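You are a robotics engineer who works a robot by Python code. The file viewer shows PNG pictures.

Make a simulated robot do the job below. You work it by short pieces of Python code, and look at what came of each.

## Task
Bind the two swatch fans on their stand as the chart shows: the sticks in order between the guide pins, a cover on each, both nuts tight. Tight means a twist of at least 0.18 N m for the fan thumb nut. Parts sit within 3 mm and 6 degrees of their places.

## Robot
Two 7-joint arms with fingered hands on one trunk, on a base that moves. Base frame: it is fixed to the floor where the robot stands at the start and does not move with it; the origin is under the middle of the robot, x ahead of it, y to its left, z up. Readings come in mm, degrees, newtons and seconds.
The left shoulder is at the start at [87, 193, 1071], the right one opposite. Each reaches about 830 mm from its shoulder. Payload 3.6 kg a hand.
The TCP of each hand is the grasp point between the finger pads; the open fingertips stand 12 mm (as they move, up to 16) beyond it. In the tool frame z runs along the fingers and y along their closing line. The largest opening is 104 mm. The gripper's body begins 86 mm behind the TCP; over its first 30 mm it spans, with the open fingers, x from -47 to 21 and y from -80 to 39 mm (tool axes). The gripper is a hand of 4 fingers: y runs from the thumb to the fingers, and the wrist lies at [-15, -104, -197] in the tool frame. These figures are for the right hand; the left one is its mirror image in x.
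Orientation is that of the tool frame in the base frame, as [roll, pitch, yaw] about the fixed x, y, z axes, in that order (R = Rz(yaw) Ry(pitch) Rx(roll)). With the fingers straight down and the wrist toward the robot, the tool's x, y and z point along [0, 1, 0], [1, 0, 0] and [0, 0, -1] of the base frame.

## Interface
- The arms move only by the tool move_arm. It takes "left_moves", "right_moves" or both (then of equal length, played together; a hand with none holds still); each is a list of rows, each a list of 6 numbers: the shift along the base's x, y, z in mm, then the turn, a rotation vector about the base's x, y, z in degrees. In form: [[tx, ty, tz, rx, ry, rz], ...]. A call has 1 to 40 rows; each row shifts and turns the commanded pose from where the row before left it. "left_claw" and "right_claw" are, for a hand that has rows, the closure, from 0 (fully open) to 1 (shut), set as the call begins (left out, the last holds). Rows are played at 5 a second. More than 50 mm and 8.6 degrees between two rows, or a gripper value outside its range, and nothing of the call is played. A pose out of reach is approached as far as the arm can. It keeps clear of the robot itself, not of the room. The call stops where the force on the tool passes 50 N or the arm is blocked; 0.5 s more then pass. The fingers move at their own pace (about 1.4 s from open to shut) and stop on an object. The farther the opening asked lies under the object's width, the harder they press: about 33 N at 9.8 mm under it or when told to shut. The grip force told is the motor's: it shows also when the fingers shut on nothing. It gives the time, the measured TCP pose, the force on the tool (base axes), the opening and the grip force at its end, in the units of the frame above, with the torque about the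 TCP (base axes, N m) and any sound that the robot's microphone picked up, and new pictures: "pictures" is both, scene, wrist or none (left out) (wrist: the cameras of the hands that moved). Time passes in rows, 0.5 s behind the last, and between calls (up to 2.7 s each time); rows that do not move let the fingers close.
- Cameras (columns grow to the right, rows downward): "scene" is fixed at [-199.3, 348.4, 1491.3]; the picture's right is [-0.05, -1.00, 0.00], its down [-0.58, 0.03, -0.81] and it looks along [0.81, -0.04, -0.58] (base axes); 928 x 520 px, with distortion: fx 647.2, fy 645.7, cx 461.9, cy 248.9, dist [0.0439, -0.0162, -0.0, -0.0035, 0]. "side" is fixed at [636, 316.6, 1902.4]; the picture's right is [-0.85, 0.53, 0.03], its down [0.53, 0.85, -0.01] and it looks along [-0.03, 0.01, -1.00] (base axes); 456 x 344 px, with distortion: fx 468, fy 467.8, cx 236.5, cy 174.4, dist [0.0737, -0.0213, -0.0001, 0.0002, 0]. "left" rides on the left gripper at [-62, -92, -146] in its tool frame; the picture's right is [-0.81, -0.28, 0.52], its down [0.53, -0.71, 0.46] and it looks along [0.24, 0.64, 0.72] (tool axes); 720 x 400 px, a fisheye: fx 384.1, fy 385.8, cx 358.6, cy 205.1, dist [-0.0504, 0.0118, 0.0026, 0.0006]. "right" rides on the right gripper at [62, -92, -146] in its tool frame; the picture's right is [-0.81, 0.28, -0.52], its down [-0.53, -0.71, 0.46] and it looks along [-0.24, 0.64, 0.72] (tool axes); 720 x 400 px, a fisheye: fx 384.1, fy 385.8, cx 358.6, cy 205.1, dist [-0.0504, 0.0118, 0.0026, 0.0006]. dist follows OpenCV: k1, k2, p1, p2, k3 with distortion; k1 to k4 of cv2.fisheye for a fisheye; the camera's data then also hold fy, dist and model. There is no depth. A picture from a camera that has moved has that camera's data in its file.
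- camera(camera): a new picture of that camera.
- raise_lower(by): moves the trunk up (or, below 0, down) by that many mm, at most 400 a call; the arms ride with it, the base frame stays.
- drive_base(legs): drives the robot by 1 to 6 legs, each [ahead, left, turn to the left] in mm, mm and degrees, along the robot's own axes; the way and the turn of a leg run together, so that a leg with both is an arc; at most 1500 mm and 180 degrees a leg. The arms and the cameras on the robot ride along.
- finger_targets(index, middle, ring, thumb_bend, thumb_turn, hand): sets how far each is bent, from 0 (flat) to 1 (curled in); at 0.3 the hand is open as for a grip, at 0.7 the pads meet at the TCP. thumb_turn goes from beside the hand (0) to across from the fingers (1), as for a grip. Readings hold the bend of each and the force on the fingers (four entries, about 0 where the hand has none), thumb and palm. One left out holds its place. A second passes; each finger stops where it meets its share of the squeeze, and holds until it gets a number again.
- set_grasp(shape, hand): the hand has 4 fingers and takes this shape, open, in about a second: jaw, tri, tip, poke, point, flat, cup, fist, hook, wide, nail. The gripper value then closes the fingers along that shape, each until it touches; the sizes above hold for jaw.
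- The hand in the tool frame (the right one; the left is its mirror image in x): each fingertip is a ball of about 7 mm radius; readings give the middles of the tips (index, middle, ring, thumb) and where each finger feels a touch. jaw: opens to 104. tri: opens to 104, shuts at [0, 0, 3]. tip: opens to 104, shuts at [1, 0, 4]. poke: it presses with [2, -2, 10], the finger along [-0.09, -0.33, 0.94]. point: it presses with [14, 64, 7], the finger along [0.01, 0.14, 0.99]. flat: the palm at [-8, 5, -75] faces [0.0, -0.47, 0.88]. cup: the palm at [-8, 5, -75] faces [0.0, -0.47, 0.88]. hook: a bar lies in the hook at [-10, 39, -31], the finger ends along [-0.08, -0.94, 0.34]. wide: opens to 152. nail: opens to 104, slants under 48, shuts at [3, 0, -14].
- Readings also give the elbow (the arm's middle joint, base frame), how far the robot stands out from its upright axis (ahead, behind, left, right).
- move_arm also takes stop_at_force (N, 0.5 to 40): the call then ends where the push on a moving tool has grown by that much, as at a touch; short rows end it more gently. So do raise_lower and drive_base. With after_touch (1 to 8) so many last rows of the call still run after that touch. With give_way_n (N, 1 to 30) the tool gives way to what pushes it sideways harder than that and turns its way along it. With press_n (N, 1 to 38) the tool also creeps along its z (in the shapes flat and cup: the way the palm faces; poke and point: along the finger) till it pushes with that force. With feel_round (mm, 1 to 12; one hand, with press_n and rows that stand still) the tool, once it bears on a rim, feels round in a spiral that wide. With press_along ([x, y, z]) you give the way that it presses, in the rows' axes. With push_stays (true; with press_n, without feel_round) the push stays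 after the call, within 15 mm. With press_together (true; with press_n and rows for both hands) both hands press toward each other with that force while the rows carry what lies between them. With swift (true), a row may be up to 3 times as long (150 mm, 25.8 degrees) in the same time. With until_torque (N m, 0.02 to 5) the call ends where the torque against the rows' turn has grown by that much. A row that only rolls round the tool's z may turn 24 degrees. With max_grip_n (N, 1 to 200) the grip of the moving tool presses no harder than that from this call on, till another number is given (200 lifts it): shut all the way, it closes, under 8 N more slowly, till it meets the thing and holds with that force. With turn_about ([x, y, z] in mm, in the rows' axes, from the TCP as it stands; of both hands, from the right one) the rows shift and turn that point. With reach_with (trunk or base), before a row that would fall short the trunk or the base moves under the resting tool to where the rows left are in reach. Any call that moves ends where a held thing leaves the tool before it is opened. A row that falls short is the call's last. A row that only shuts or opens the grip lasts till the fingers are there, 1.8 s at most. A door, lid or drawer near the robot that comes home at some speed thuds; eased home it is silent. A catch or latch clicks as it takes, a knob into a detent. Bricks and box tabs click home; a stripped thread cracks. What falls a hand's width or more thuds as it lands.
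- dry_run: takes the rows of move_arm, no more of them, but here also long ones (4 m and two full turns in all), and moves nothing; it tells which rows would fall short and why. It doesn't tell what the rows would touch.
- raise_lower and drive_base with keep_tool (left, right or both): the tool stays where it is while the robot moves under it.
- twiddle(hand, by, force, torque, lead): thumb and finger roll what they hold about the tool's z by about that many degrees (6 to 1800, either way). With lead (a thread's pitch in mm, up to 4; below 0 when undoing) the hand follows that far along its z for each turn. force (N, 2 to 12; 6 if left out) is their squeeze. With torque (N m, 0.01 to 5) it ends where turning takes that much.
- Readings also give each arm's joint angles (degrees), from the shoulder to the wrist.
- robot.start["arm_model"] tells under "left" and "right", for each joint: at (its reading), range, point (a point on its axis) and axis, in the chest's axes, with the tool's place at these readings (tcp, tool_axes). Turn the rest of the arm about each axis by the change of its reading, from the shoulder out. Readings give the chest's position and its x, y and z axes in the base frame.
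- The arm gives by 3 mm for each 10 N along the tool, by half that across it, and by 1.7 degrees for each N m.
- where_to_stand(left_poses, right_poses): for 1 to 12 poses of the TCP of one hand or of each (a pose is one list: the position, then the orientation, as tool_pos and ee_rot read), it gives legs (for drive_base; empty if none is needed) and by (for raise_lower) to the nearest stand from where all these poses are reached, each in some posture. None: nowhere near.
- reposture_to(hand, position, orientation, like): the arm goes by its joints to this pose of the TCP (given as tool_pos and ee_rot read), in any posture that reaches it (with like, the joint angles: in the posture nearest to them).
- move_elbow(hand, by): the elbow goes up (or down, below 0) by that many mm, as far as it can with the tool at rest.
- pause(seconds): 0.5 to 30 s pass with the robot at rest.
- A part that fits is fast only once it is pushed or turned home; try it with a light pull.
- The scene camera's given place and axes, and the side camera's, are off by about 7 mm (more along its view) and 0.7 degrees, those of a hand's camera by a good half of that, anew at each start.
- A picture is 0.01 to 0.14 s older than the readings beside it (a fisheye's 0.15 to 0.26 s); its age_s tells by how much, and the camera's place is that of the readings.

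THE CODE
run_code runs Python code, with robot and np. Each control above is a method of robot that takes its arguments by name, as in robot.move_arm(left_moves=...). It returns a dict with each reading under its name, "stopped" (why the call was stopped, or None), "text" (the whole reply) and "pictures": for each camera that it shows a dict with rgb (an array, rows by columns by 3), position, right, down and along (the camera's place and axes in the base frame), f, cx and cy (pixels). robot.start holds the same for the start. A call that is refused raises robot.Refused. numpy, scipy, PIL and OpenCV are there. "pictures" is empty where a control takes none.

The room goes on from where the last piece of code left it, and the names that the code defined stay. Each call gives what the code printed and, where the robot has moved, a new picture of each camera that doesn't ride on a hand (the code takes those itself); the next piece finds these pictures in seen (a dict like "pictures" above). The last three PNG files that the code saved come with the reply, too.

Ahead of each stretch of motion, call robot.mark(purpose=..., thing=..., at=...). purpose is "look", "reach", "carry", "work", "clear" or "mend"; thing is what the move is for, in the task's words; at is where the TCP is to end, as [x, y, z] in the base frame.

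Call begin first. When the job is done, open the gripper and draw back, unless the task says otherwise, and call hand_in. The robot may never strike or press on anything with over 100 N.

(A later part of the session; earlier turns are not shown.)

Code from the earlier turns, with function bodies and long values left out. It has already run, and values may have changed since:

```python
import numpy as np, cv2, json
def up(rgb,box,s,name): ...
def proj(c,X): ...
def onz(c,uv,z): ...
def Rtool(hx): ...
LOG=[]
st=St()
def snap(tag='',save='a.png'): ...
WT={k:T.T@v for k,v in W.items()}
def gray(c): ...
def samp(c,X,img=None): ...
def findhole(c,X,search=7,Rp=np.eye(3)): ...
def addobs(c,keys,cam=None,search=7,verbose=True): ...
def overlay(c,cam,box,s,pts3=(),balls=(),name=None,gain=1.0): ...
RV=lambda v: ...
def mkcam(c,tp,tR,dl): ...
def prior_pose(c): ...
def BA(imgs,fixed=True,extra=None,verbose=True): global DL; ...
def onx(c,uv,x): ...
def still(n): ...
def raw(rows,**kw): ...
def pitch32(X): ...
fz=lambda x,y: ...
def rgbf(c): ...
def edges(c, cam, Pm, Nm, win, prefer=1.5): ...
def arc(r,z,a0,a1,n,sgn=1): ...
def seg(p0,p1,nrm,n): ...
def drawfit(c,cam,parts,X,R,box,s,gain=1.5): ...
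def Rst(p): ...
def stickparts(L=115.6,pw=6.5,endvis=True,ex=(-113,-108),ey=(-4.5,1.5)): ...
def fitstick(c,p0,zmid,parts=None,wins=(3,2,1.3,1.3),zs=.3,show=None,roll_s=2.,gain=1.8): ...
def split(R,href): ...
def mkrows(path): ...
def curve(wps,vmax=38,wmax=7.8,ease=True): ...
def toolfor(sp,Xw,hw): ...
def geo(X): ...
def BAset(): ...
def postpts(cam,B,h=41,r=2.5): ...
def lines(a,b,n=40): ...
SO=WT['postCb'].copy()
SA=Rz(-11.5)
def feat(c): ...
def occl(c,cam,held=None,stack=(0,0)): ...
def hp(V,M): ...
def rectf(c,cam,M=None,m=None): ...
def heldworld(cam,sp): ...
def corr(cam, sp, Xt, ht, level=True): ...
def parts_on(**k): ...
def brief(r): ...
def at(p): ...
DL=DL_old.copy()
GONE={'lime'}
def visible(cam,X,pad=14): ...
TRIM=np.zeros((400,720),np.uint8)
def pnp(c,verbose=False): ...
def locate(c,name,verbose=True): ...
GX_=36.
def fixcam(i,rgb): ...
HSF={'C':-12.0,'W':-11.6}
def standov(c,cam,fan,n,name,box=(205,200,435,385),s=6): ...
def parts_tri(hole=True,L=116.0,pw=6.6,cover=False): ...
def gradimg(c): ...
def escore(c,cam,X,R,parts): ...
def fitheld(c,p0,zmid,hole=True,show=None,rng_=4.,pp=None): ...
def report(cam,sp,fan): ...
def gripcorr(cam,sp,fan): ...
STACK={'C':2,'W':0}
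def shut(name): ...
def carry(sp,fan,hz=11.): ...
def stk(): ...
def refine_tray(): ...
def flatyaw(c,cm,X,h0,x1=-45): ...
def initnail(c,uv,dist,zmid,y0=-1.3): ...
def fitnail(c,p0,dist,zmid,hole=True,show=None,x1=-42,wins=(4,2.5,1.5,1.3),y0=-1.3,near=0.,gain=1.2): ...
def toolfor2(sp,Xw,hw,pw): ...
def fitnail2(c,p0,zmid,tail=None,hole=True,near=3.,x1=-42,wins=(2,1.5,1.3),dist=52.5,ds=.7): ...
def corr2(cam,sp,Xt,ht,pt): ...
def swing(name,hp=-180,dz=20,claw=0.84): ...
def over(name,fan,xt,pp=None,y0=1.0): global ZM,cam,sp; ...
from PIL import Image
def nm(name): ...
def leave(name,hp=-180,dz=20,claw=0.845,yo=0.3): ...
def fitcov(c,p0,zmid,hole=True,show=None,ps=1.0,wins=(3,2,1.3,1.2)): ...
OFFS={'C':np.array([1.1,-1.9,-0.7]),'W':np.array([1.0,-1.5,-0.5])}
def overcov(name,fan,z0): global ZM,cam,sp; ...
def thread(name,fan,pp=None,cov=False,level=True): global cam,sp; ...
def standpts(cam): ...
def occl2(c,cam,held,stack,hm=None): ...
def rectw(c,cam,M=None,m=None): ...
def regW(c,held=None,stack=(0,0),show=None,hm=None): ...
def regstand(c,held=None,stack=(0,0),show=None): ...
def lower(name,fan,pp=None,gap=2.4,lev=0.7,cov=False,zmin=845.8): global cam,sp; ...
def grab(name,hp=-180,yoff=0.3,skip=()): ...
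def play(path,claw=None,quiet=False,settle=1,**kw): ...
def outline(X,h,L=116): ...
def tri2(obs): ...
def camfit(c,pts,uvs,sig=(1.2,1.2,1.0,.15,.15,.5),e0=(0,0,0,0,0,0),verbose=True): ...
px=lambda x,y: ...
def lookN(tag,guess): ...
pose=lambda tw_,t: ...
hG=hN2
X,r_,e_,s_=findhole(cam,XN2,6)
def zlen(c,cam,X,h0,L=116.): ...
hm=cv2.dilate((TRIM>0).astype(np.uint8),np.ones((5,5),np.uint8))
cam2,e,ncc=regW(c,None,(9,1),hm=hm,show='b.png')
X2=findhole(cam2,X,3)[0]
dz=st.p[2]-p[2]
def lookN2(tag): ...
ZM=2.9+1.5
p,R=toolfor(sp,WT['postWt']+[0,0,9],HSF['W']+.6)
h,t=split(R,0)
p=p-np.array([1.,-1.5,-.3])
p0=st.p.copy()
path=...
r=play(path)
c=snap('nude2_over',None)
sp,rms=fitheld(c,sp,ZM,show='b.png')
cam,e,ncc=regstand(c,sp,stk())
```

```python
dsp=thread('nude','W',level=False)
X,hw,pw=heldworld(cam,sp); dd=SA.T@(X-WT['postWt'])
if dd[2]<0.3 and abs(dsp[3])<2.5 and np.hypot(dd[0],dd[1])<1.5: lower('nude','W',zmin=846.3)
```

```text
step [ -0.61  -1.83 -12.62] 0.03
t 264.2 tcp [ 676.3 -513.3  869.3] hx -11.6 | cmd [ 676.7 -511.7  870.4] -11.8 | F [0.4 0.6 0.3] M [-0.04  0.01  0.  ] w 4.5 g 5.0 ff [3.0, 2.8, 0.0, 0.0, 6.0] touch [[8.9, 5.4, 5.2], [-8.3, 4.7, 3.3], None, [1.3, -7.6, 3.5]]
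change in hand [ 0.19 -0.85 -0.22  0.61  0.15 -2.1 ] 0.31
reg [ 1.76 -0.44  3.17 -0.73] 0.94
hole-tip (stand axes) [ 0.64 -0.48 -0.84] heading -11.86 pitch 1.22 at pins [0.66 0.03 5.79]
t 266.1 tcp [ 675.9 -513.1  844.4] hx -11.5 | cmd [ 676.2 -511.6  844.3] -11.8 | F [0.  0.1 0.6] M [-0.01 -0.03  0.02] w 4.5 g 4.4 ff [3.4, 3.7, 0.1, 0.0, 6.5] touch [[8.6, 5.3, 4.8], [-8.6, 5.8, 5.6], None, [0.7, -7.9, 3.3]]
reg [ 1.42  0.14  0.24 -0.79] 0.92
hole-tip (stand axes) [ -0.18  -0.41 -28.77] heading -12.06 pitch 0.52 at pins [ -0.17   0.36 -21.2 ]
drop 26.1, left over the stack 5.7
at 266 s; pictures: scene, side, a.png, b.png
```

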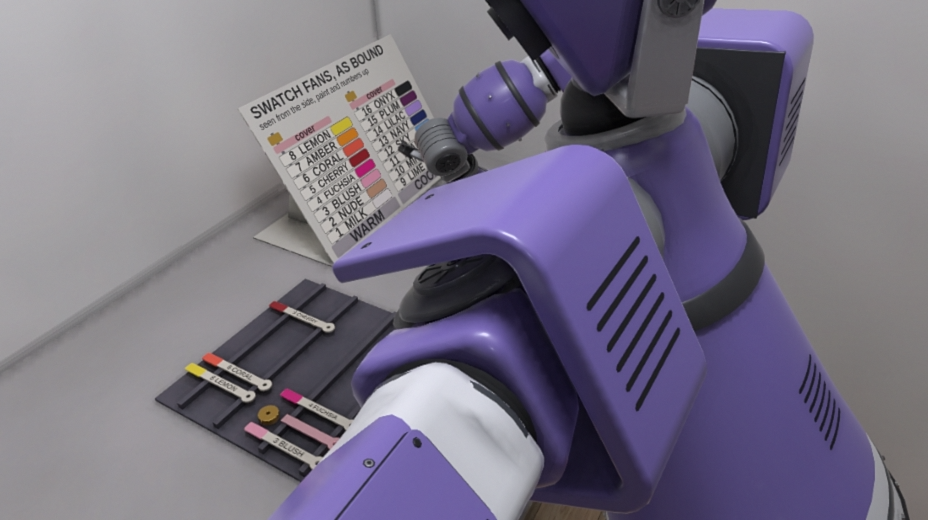

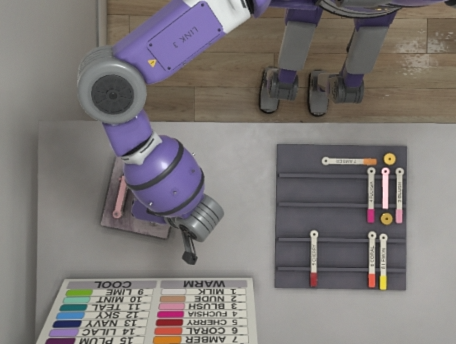

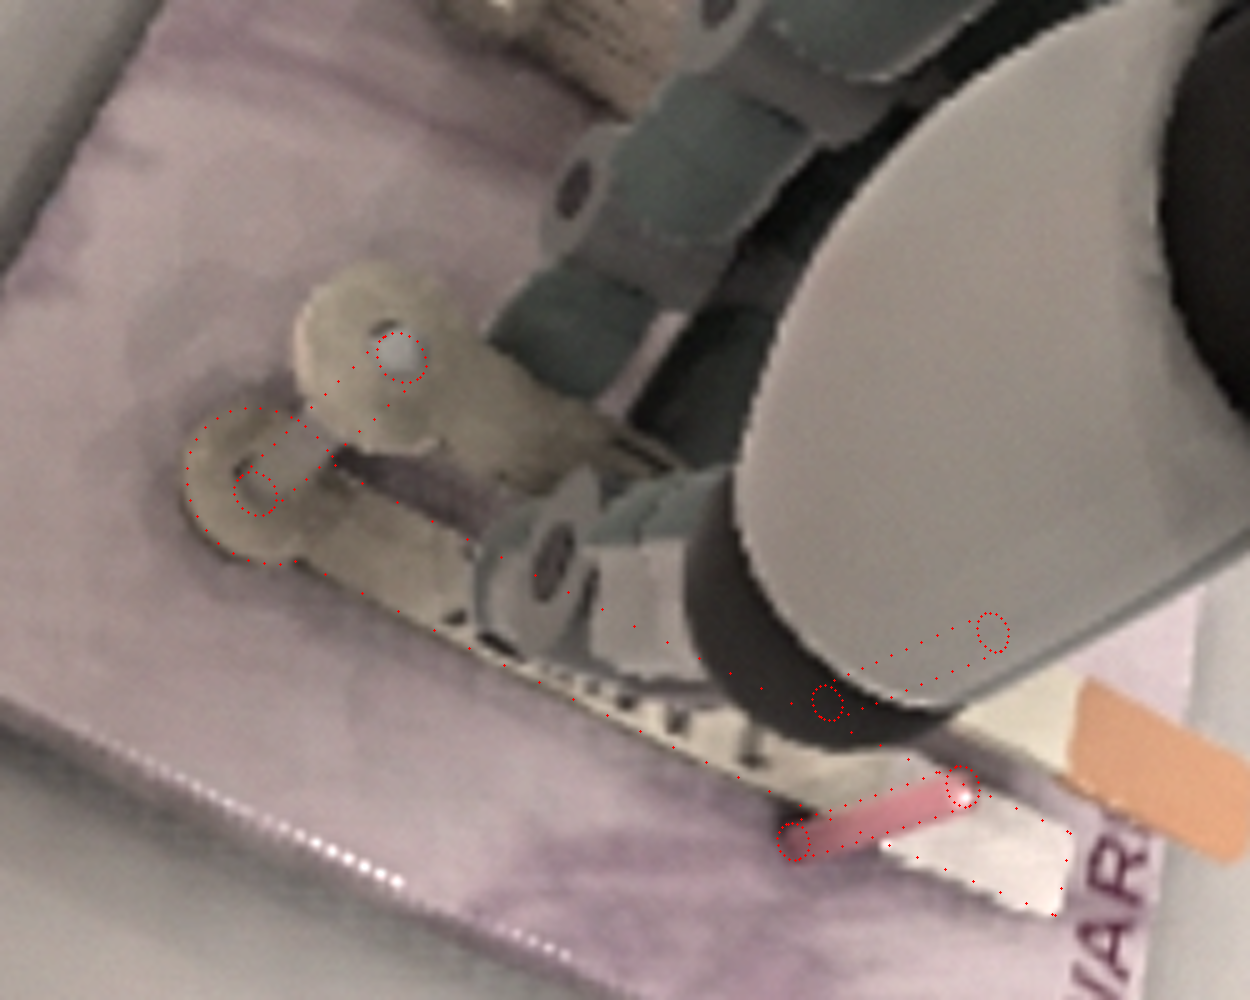

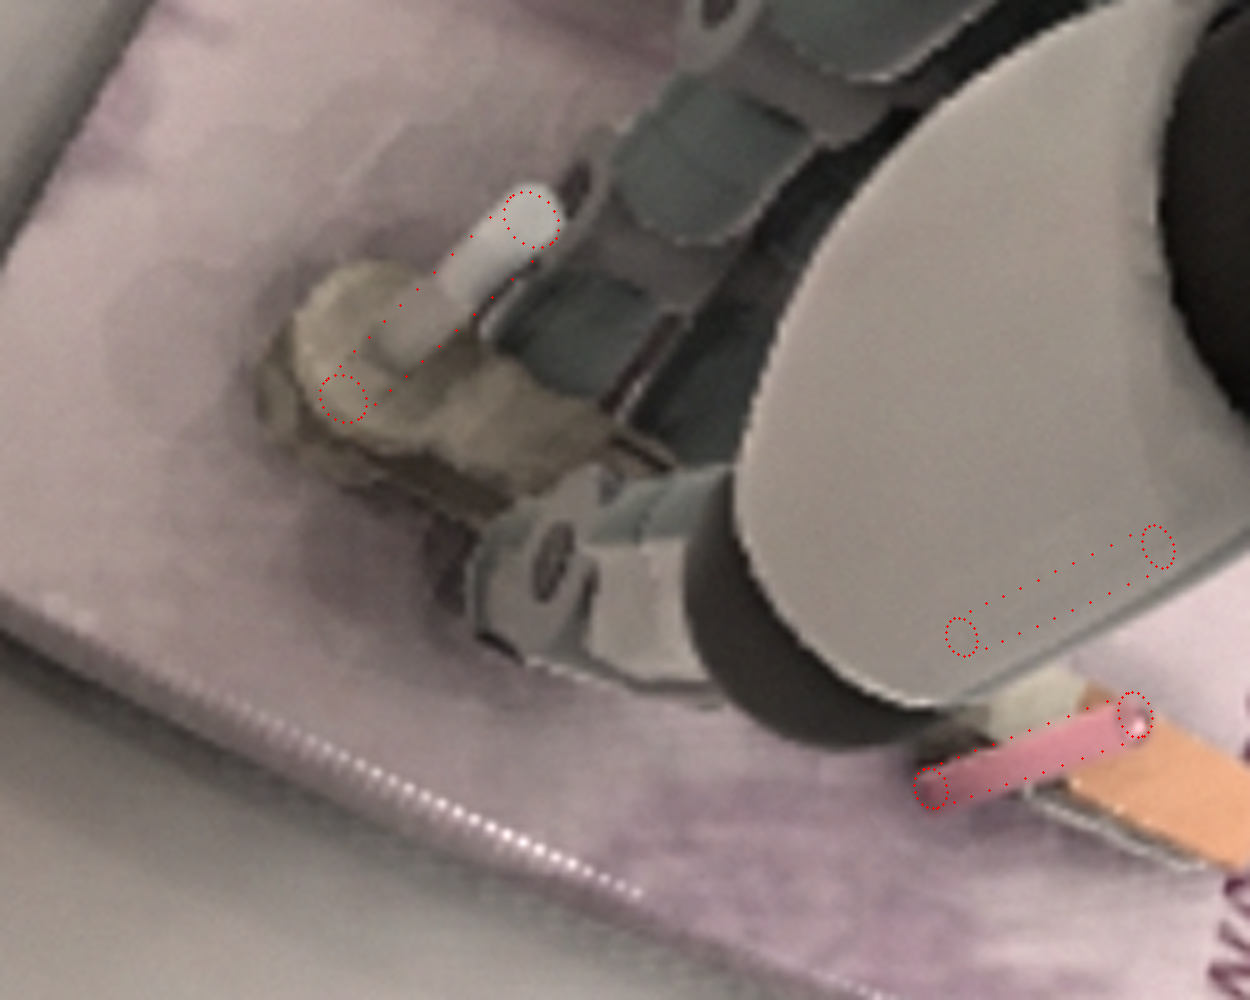

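```python
GZ_=3.0
def zest(c,cam,X,name,hp):
    xt=cam['tR'].T@(X-cam['tp'])
    if name[:3]=='cov': zl=xt[2]
    else:
        zl,h,Lm=zlen(c,cam,X,hp)
        if abs(zl-xt[2])>2.5: zl=xt[2]
    zr=c['tp'][2]-837.8; z=.5*xt[2]+.35*zl+.15*zr; print('   z pnp %.2f length %.2f reading %.2f -> %.2f'%(xt[2],zl,zr,z))
    o=np.array([62.,-92,-146]); return o+(xt-o)*(z+146)/(xt[2]+146)
def grab(name,hp=-180,yoff=0.3,skip=(),do_shut=True):
    c=snap(name+'_pre',None); cam,X,xt=locate(c,name); WT[name]=X; xt=zest(c,cam,X,name,hp)
    p=st.p+cam['tR']@(xt-[GX_,yoff+.1,GZ_]); dz=st.p[2]-p[2]; assert np.linalg.norm((p-st.p)[:2])<7 and 10<dz<30,(p-st.p)
    play([(p+[0,0,dz*f],hp) for f in(.62,.27,.06,0)],quiet=True); GONE.add(name); GONE.update(skip)
    c=snap(name+'_down',None); cam,X,xt=locate(c,name); xt=zest(c,cam,X,name,hp); print('open: hole in tool',xt,'cmd',st.p[2].round(1))
    if not 2.3<xt[2]<3.65:
        dz=GZ_-xt[2]; assert abs(dz)<3; play([(st.p+[0,0,dz],hp)],quiet=True); print('trimmed by',round(dz,1)); xt[2]=GZ_
    assert abs(xt[1]-yoff)<2.,'off'
    z0=xt[2]
    r=raw(still(3),right_claw=1.0,max_grip_n=5); brief(r)
    c=snap(name+'_shut',None); cam,X,xt=locate(c,name,False); xt=zest(c,cam,X,name,hp); print('shut: hole in tool',xt)
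    assert min(r['right_finger forces'][i] for i in(0,1,4))>1,'no grip'
    assert 1.9<(xt[2]+z0)/2<3.9,'height'
    return xt
r=leave('blush',claw=0.855); assert not r['stopped']
xt=grab('blush')
up(LOG[-1]['rgb'],(160,120,560,400),3,'a.png')
```

```text
t 272.9 tcp [618.2  36.6 863.5] hx -179.4 | cmd [618.7  37.1 861.8] -180.0 | F [ 0.3 -0.1 -0.7] M [-0.04  0.    0.01] w 17.0 g 0.0 ff [0.0, 0.0, 0.0, 0.0, 0.1] touch None
pnp ['fuchsia', 'covA', 'blush'] [ 0.8  -0.48 -0.28 -0.   -0.01 -0.08] rms px 0.09
blush hole [582.51  37.2  837.8 ] in tool [36.46  1.18 25.41] tool [618.96  36.14 863.23]
   z pnp 25.41 length 25.03 reading 25.70 -> 25.32
pnp ['fuchsia', 'covA'] [ 0.24 -0.31 -0.02  0.   -0.   -0.08] rms px 0.05
blush hole [582.48  37.16 837.8 ] in tool [35.68  0.13  1.97] tool [618.16  37.33 839.77]
   z pnp 1.97 length 2.00 reading 1.90 -> 1.97
open: hole in tool [35.68  0.13  1.97] cmd 839.5
trimmed by 1.0
t 275.8 tcp [617.   37.  840.5] hx -179.4 | cmd [618.3  38.  840.5] -180.0 | F [0.2 1.1 1.2] M [ 0.03 -0.04  0.01] w 8.4 g 5.5 ff [2.0, 2.6, 0.0, 0.1, 4.2] touch [[8.3, 4.9, 3.7], [-9.1, 5.1, 4.2], None, [-0.3, -6.9, 2.6]]
   z pnp 2.61 length 1.92 reading 2.70 -> 2.39
shut: hole in tool [34.71  0.77  2.39]
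at 276 s; pictures: scene, side, a.png
```

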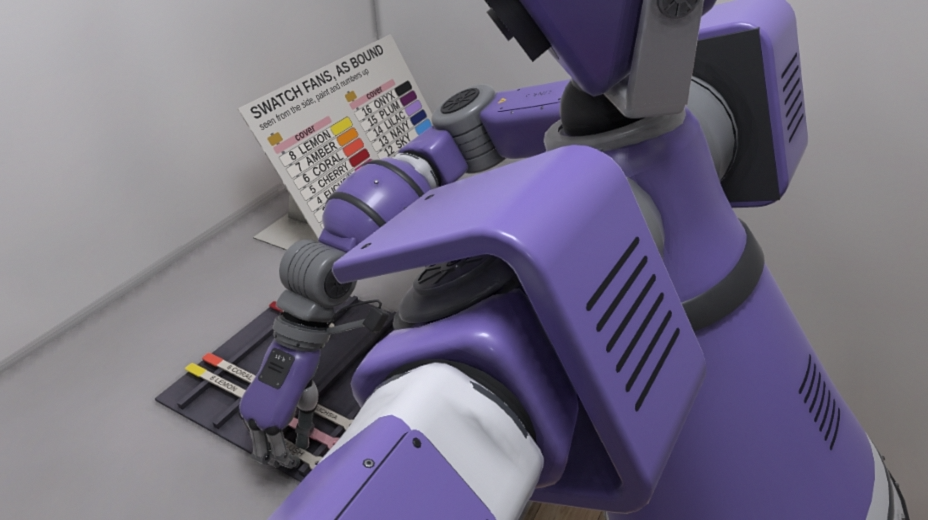

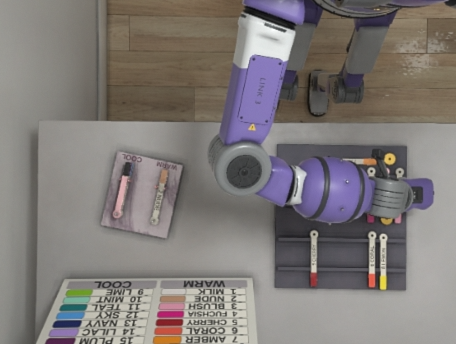

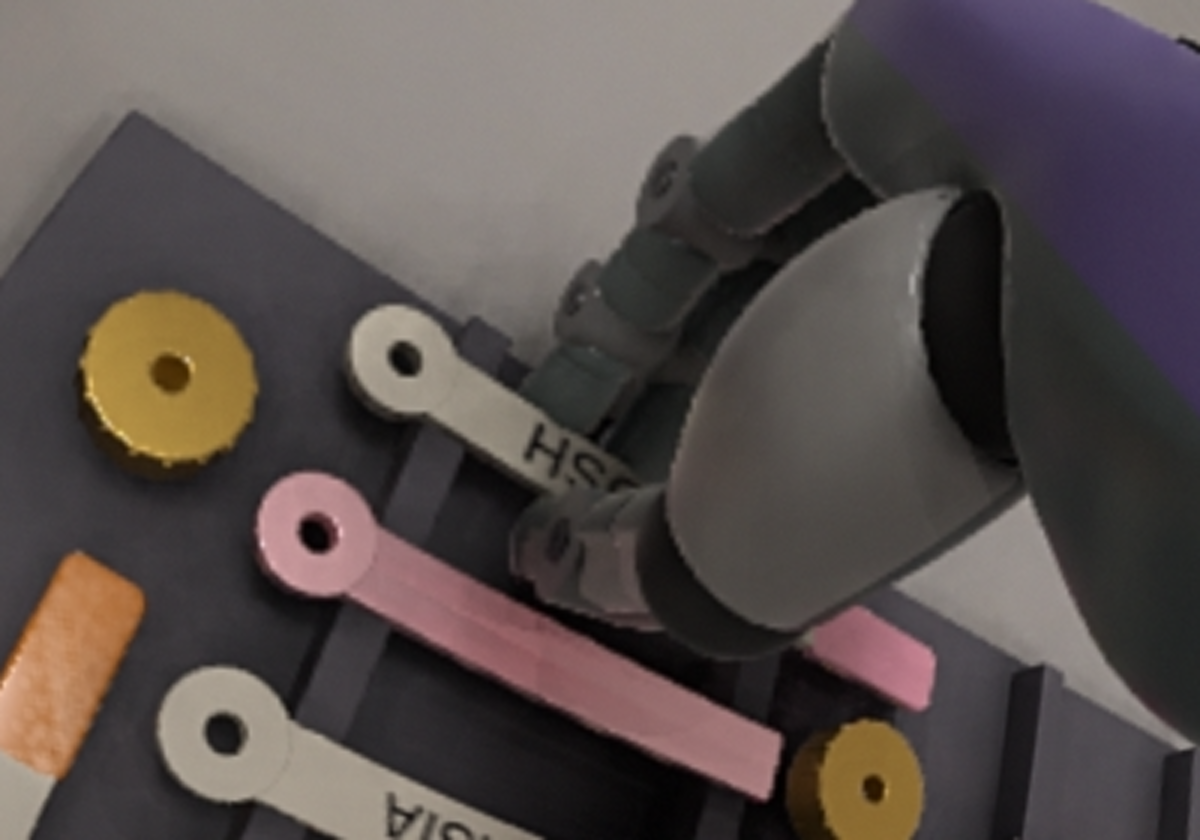

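```python
ZM=2.6+1.5
spa,rms=fitheld(LOG[-1],[xt[0],xt[1],2.6,0,1,0],ZM); print('rails',spa,round(rms,2))
robot.mark(purpose='carry',thing='stick 3 BLUSH',at=at(WT['postWb']-SA[:,0]*36+[0,0,15]))
play([(st.p+[0,0,2],-180),(st.p+[0,0,5],-180)],settle=1)
c1=snap('blush_l1',None); spb,rms=fitheld(c1,spa,ZM); print('lift',spb,round(rms,2),c1['tips'][[0,1,3]].tolist())
st.r=robot.pause(seconds=1.0); brief(st.r)
c2=snap('blush_l2',None); spc,rms=fitheld(c2,spb,ZM); print('later',spc,round(rms,2),c2['tips'][[0,1,3]].tolist())
ims=[np.array(Image.fromarray(cc['rgb']).crop((265,205,485,365)).resize((770,560),Image.BICUBIC)) for cc in ([c for c in LOG if c['tag']=='nude_shut'][-1],LOG[-3],c1,c2)]
Image.fromarray(np.clip(np.vstack([np.hstack(ims[:2]),np.hstack(ims[2:])])*1.5,0,255).astype(np.uint8)).save('a.png')
```

```text
rails [34.38  1.86  2.67  0.41  2.09 10.3 ] 0.56
t 276.7 tcp [617.1  37.9 845.2] hx -179.4 | cmd [618.3  38.  845.5] -180.0 | F [-1.   0.9  0.2] M [0.03 0.02 0.02] w 8.6 g 4.7 ff [1.9, 2.3, 0.1, 0.0, 4.4] touch [[9.6, 5.2, 3.4], [-9.2, 5.9, 4.2], None, [0.7, -7.1, 2.9]]
lift [34.61  0.4   1.09  2.54  1.56  1.01] 0.28 [[9.3, 10.4, 3.9], [-9.0, 10.0, 4.1], [0.2, -13.3, 3.8]]
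t 277.7 tcp [617.1  37.8 845.1] hx -179.4 | cmd [618.3  38.  845.5] -180.0 | F [-0.2  0.3  0.6] M [-0.02 -0.01 -0.02] w 8.6 g 4.3 ff [1.9, 2.4, 0.0, 0.0, 4.4] touch [[8.5, 5.2, 4.9], [-9.1, 5.9, 3.3], None, [0.4, -7.3, 3.0]]
later [34.6   0.39  1.08  2.55  1.57  0.92] 0.26 [[9.3, 10.4, 3.9], [-9.0, 10.0, 4.1], [0.2, -13.3, 3.8]]
at 278 s; pictures: scene, side, a.png
```

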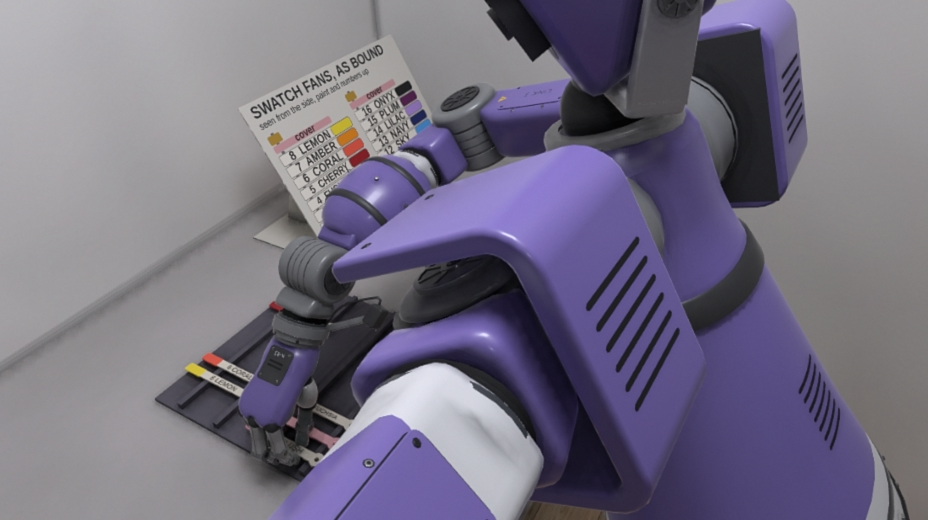

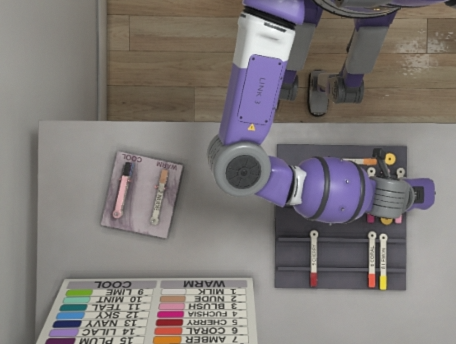

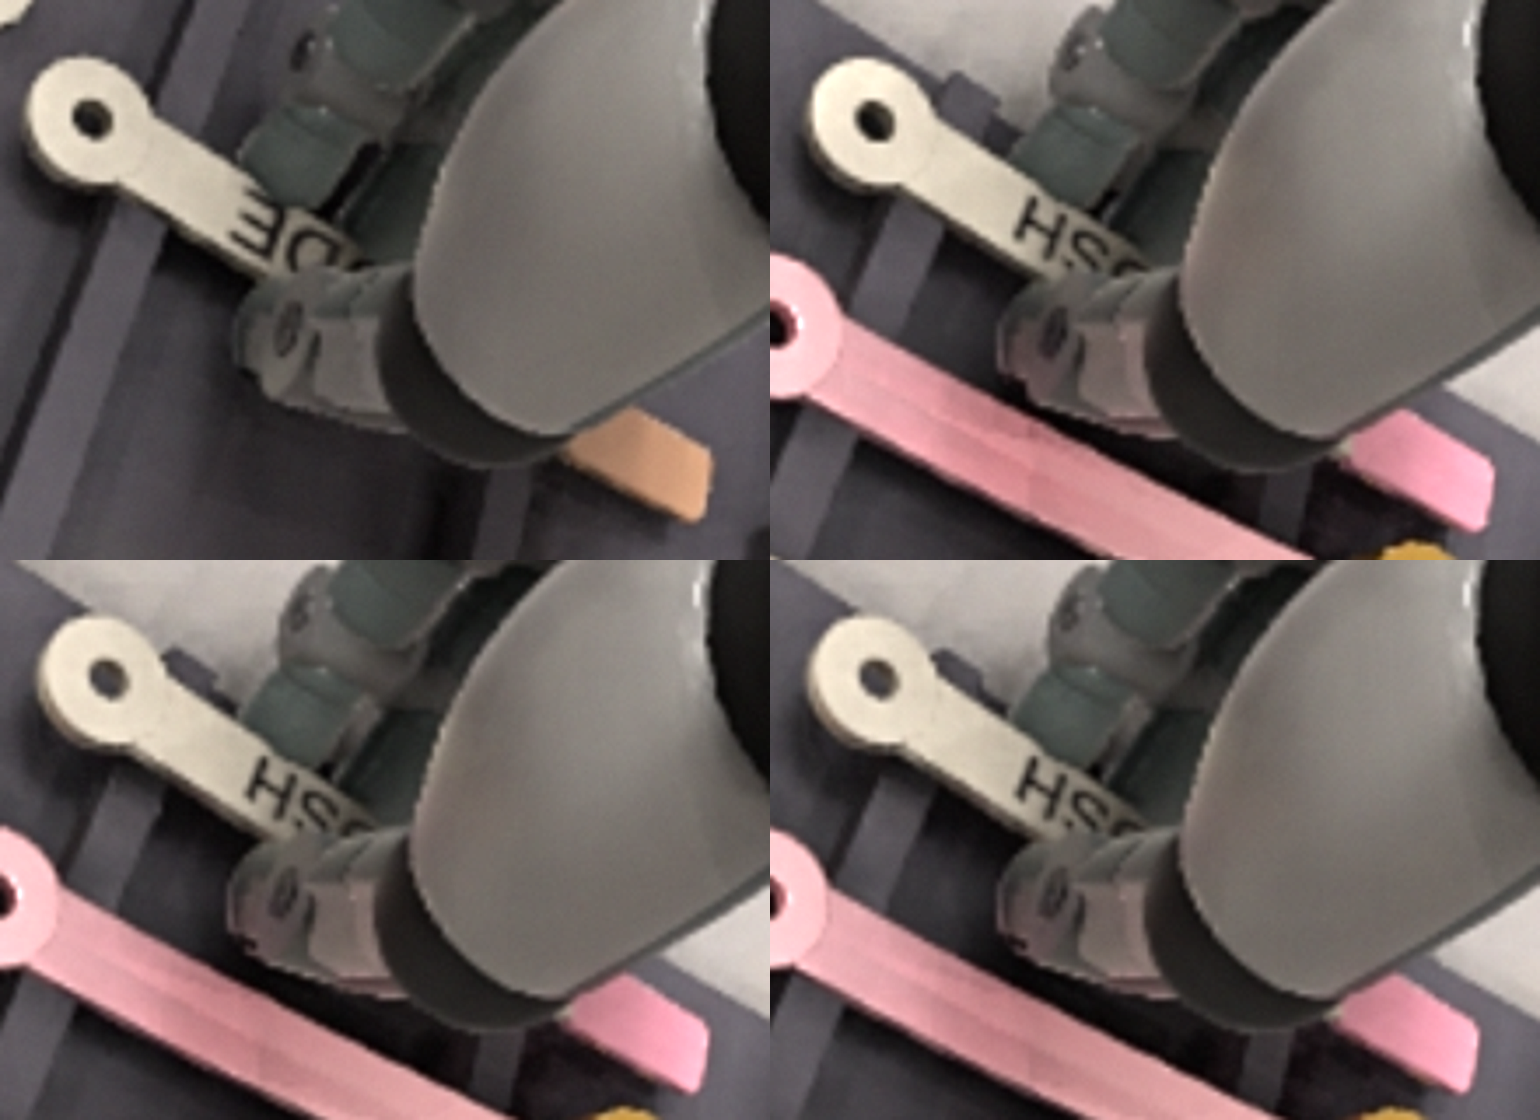

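```python
OFFS['W']=np.array([1.2,-.6,0.8])
def over2(name,fan,sp0,cov=False):
    global sp,cam
    sp=np.array(sp0,float); sp[5]=0; sp[3]=np.clip(sp[3],-1.5,2.5)
    robot.mark(purpose='carry',thing=nm(name),at=at(WT['post'+fan+'b']-SA[:,0]*sp[0]+[0,0,max(14.5,3*STACK[fan]+8)]))
    r=carry(sp,fan,9); assert not r['stopped']
    c=snap(name+'_over',None); sp,rms=fitcov(c,sp,ZM,show='b.png',ps=1.5) if cov else fitheld(c,sp,ZM,show='b.png'); print('held',sp,round(rms,2))
    cam,e,ncc=regstand(c,sp,stk()); print('reg',e,round(ncc,2)); report(cam,sp,fan)
    assert rms<.45 and ncc>.6,'check'
def put(name,fan,cov=False,gap=3.2):
    dsp=thread(name,fan,cov=cov,level=not cov and abs(heldworld(cam,sp)[2])>1.5)
    X,hw,pw=heldworld(cam,sp); dd=SA.T@(X-WT['post'+fan+'t'])
    assert dd[2]<0.6 and abs(dsp[3])<2.5 and np.hypot(dd[0],dd[1])<1.6,'not threaded'
    lower(name,fan,zmin=846.3,cov=cov,gap=gap)
over2('blush','W',spc); put('blush','W')
```

```text
t 283.0 tcp [ 666.  -511.3  880.8] hx -9.0 | cmd [ 665.8 -509.4  881.7] -9.3 | F [1.  0.3 0.3] M [ 0.04 -0.    0.  ] w 7.3 g 5.4 ff [1.5, 2.8, 0.0, 0.0, 4.3] touch [[9.2, 5.1, 4.1], [-8.1, 4.0, 4.7], None, [0.0, -6.5, 2.7]]
held [35.07  0.88  2.6   0.02  3.12  0.44] 0.13
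reg [ 1.63  0.15  2.32 -0.52] 0.94
hole-tip (stand axes) [ 1.57 -0.5   8.16] heading -12.68 pitch -2.51 at pins [ 1.67  1.09 19.74]
step [ -1.6    0.17 -11.5 ] 1.07
t 284.5 tcp [ 663.3 -510.2  870.2] hx -8.1 | cmd [ 664.2 -509.4  870.2] -8.3 | F [0.8 0.3 0.6] M [-0.01 -0.03  0.  ] w 7.3 g 5.4 ff [1.7, 2.6, 0.0, 0.0, 4.3] touch [[8.6, 4.6, 4.1], [-8.4, 3.6, 3.5], None, [-0.5, -6.9, 2.5]]
change in hand [ 0.41  0.64 -2.33  3.87  0.86  1.15] 0.16
reg [ 2.01  0.33  1.14 -0.69] 0.93
hole-tip (stand axes) [-0.37  0.06 -0.11] heading -12.85 pitch 3.41 at pins [-0.21  1.89  3.63]
Traceback (most recent call last):
  File "code134", line 15, in <module>
    over2('blush','W',spc); put('blush','W')
                            ~~~^^^^^^^^^^^^^
  File "code134", line 13, in put
    assert dd[2]<0.6 and abs(dsp[3])<2.5 and np.hypot(dd[0],dd[1])<1.6,'not threaded'
           ^^^^^^^^^^^^^^^^^^^^^^^^^^^^^^^^^^^^^^^^^^^^^^^^^^^^^^^^^^^
AssertionError: not threaded
at 284 s; pictures: scene, side, b.png, a.png
```

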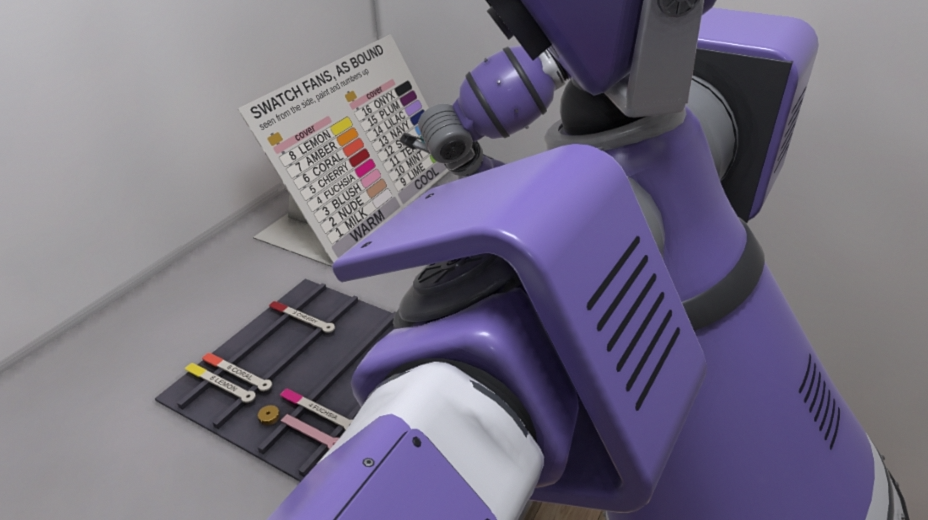

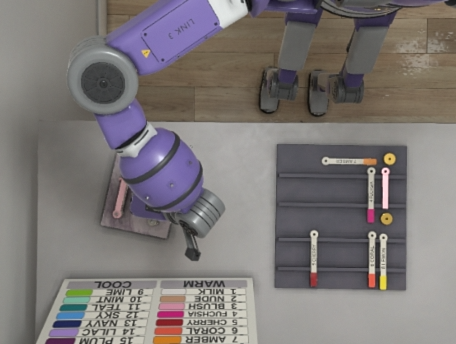

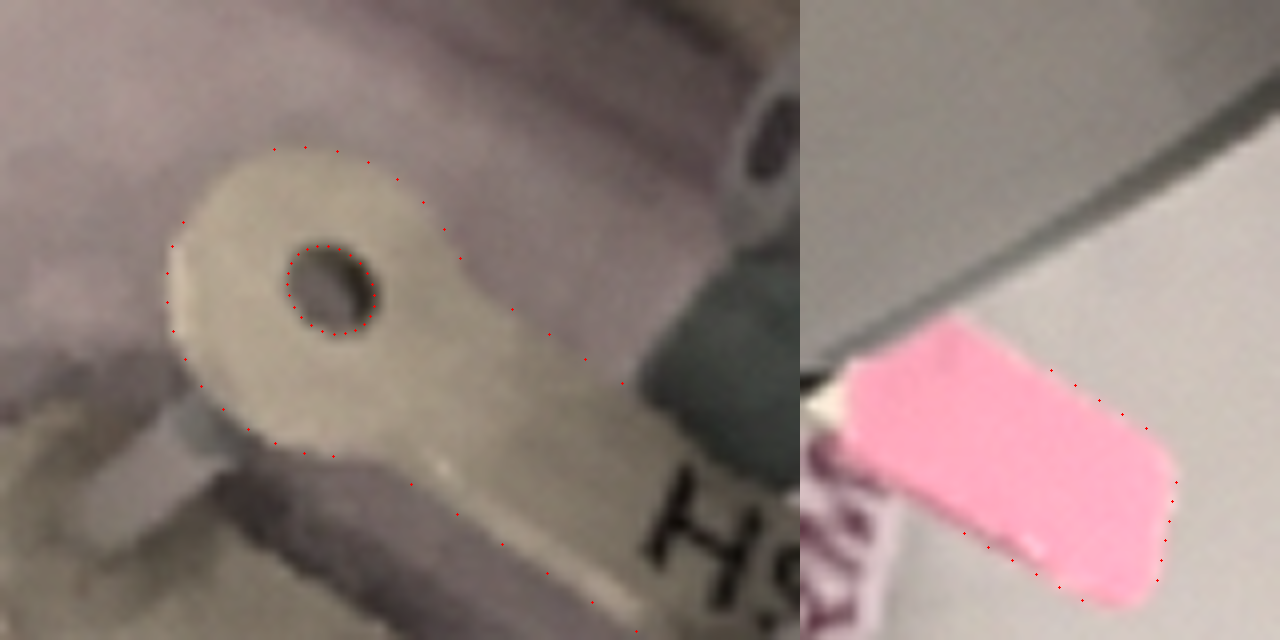

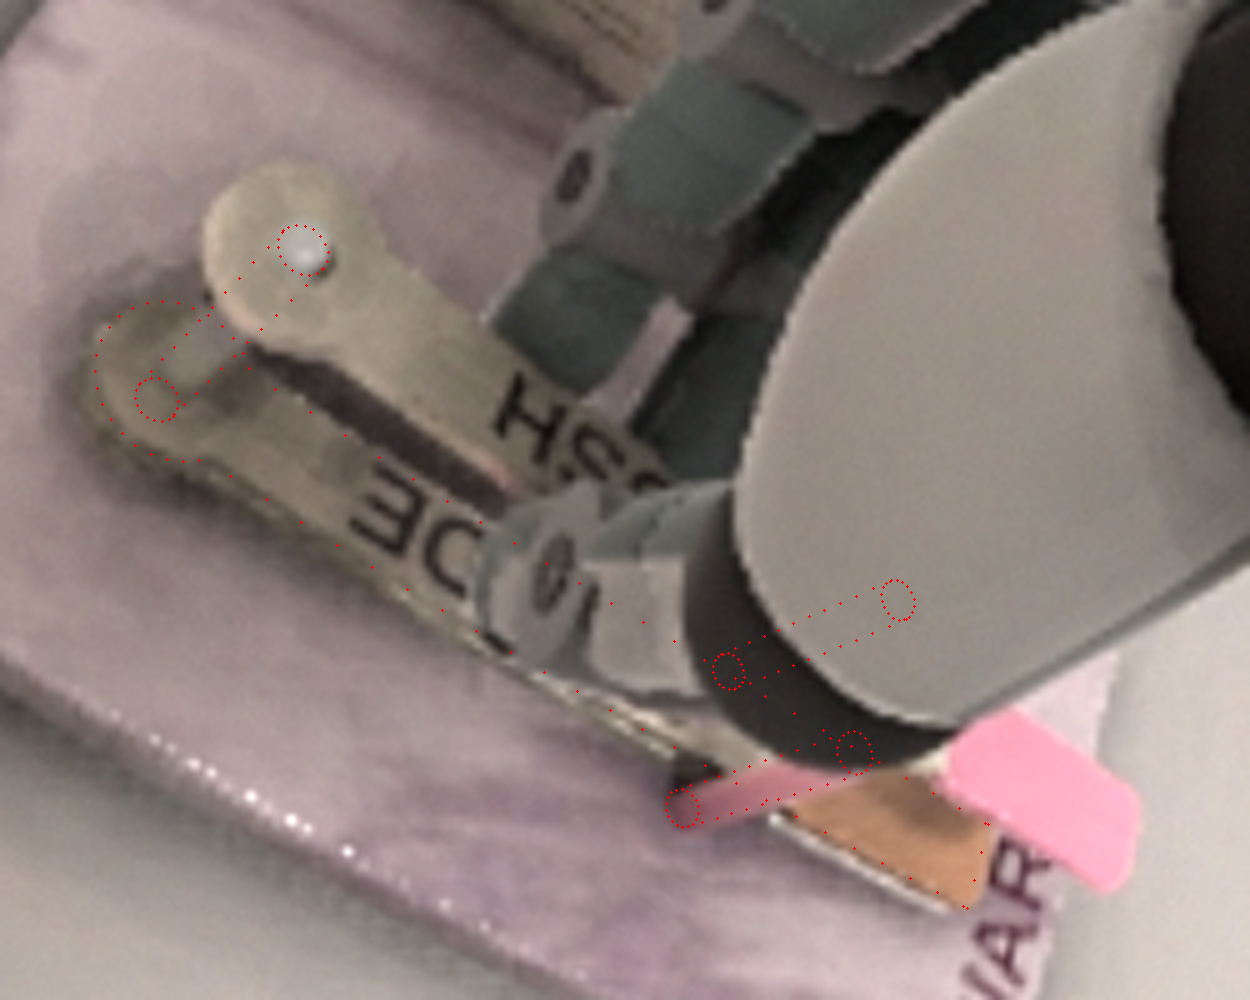

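```python
lower('blush','W',zmin=846.3,gap=3.0,lev=0.35)
```

```text
t 286.2 tcp [ 664.7 -510.   845.4] hx -8.1 | cmd [ 664.4 -510.2  845.2] -8.3 | F [ 0.7 -0.4  0.9] M [0.   0.   0.04] w 7.2 g 4.6 ff [1.4, 2.9, 0.0, 0.0, 4.6] touch [[8.7, 5.1, 4.3], [-8.1, 3.8, 3.9], None, [-0.6, -7.1, 3.1]]
reg [ 1.08 -0.92  2.62 -0.77] 0.88
hole-tip (stand axes) [ -0.27  -0.2  -23.32] heading -11.05 pitch 3.84 at pins [ -0.08  -0.76 -20.16]
drop 25.0, left over the stack 6.0
Traceback (most recent call last):
  File "code135", line 1, in <module>
    lower('blush','W',zmin=846.3,gap=3.0,lev=0.35)
    ~~~~~^^^^^^^^^^^^^^^^^^^^^^^^^^^^^^^^^^^^^^^^^
  File "code106", line 17, in lower
    assert left<(10.5 if STACK[fan]==1 else 7.5 if STACK[fan]==2 else 5.) and abs(pw)<4.5 and abs(ey)<2.5 and X[2]<859,'not down'
           ^^^^^^^^^^^^^^^^^^^^^^^^^^^^^^^^^^^^^^^^^^^^^^^^^^^^^^^^^^^^^^^^^^^^^^^^^^^^^^^^^^^^^^^^^^^^^^^^^^^^^^^^^^^
AssertionError: not down
at 286 s; pictures: scene, side, b.png
```

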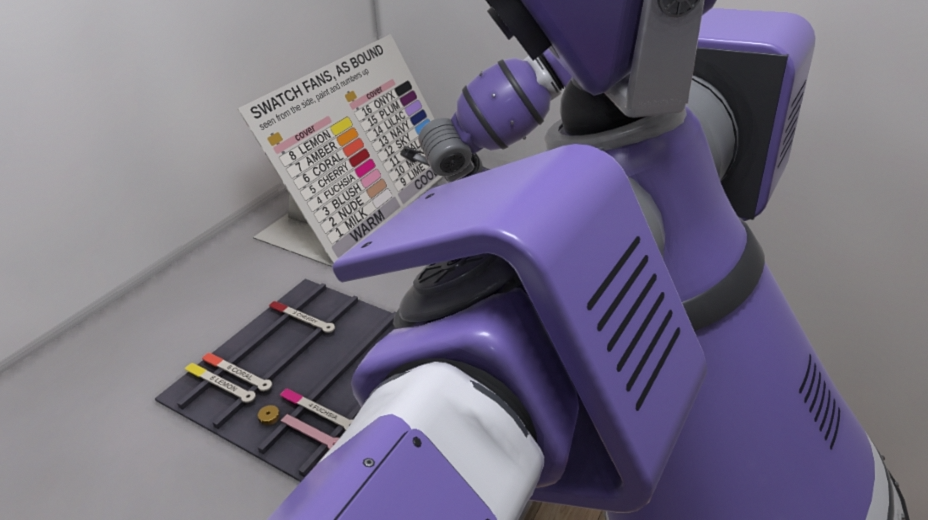

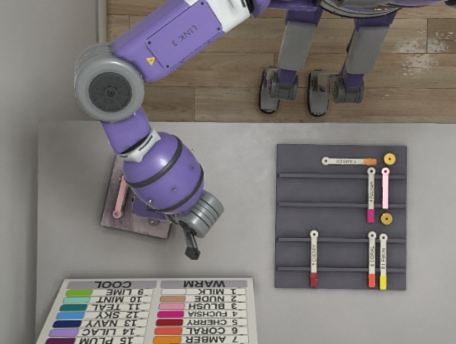

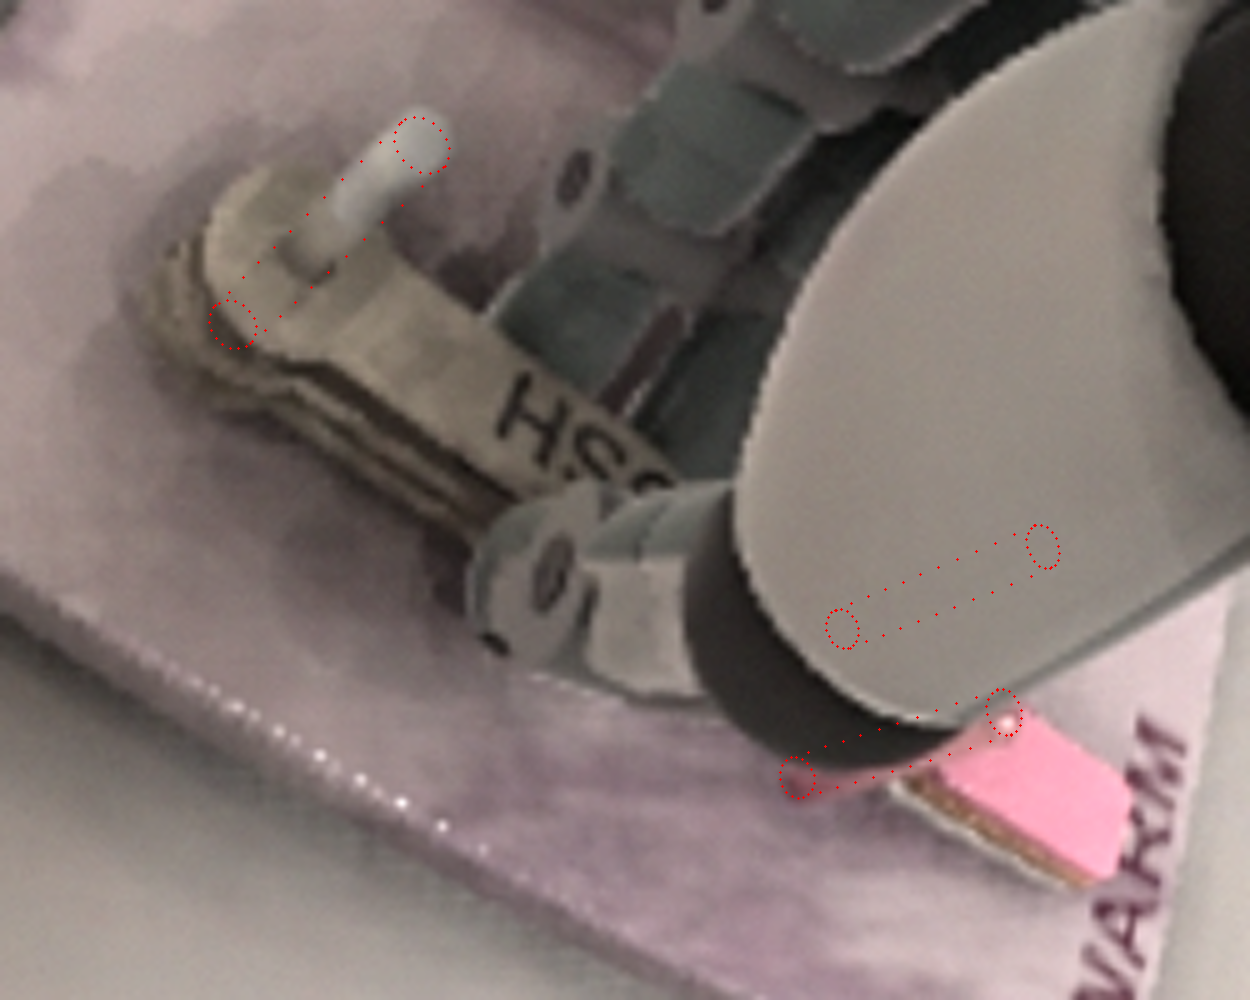

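```python
GZ_=3.3   # aim of the descent; it ends about 0.5 lower
r=leave('fuchsia',claw=0.87,yo=0.8); assert not r['stopped']
xt=grab('fuchsia',yoff=0.8,skip=('covA',))
up(LOG[-1]['rgb'],(160,120,560,400),3,'a.png')
```

```text
t 292.8 tcp [617.9 -27.1 861. ] hx -179.7 | cmd [618.7 -27.3 862.1] -180.0 | F [-0.4 -0.9 -0.2] M [0.   0.04 0.  ] w 11.7 g 0.1 ff [0.1, 0.0, 0.1, 0.0, 0.0] touch None
pnp ['fuchsia', 'covA', 'coral', 'lemon'] [ 0.07  0.44 -0.1   0.    0.04 -0.14] rms px 0.13
fuchsia hole [582.49 -26.81 837.8 ] in tool [35.5  -0.64 23.3 ] tool [617.95 -26.3  861.16]
   z pnp 23.30 length 23.21 reading 23.20 -> 23.25
pnp ['coral'] [ 0.58 -0.49  0.1   0.   -0.01 -0.17] rms px 0.04
fuchsia hole [582.33 -28.97 837.8 ] in tool [36.42 -0.05  3.1 ] tool [618.74 -28.88 841.  ]
   z pnp 3.10 length 2.66 reading 2.50 -> 2.86
open: hole in tool [36.46 -0.2   2.86] cmd 842.1
t 295.1 tcp [617.6 -28.5 840.1] hx -179.7 | cmd [619.2 -28.7 842.1] -180.0 | F [ 0.  -0.4  0. ] M [-0.02 -0.01  0.01] w 4.6 g 4.7 ff [2.6, 2.7, 0.0, 0.1, 5.5] touch [[10.5, 4.9, 4.8], [-9.4, 4.8, 3.5], None, [-0.1, -6.6, 4.6]]
   z pnp 2.73 length 1.98 reading 2.30 -> 2.40
shut: hole in tool [35.71 -1.28  2.4 ]
at 295 s; pictures: scene, side, a.png
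```

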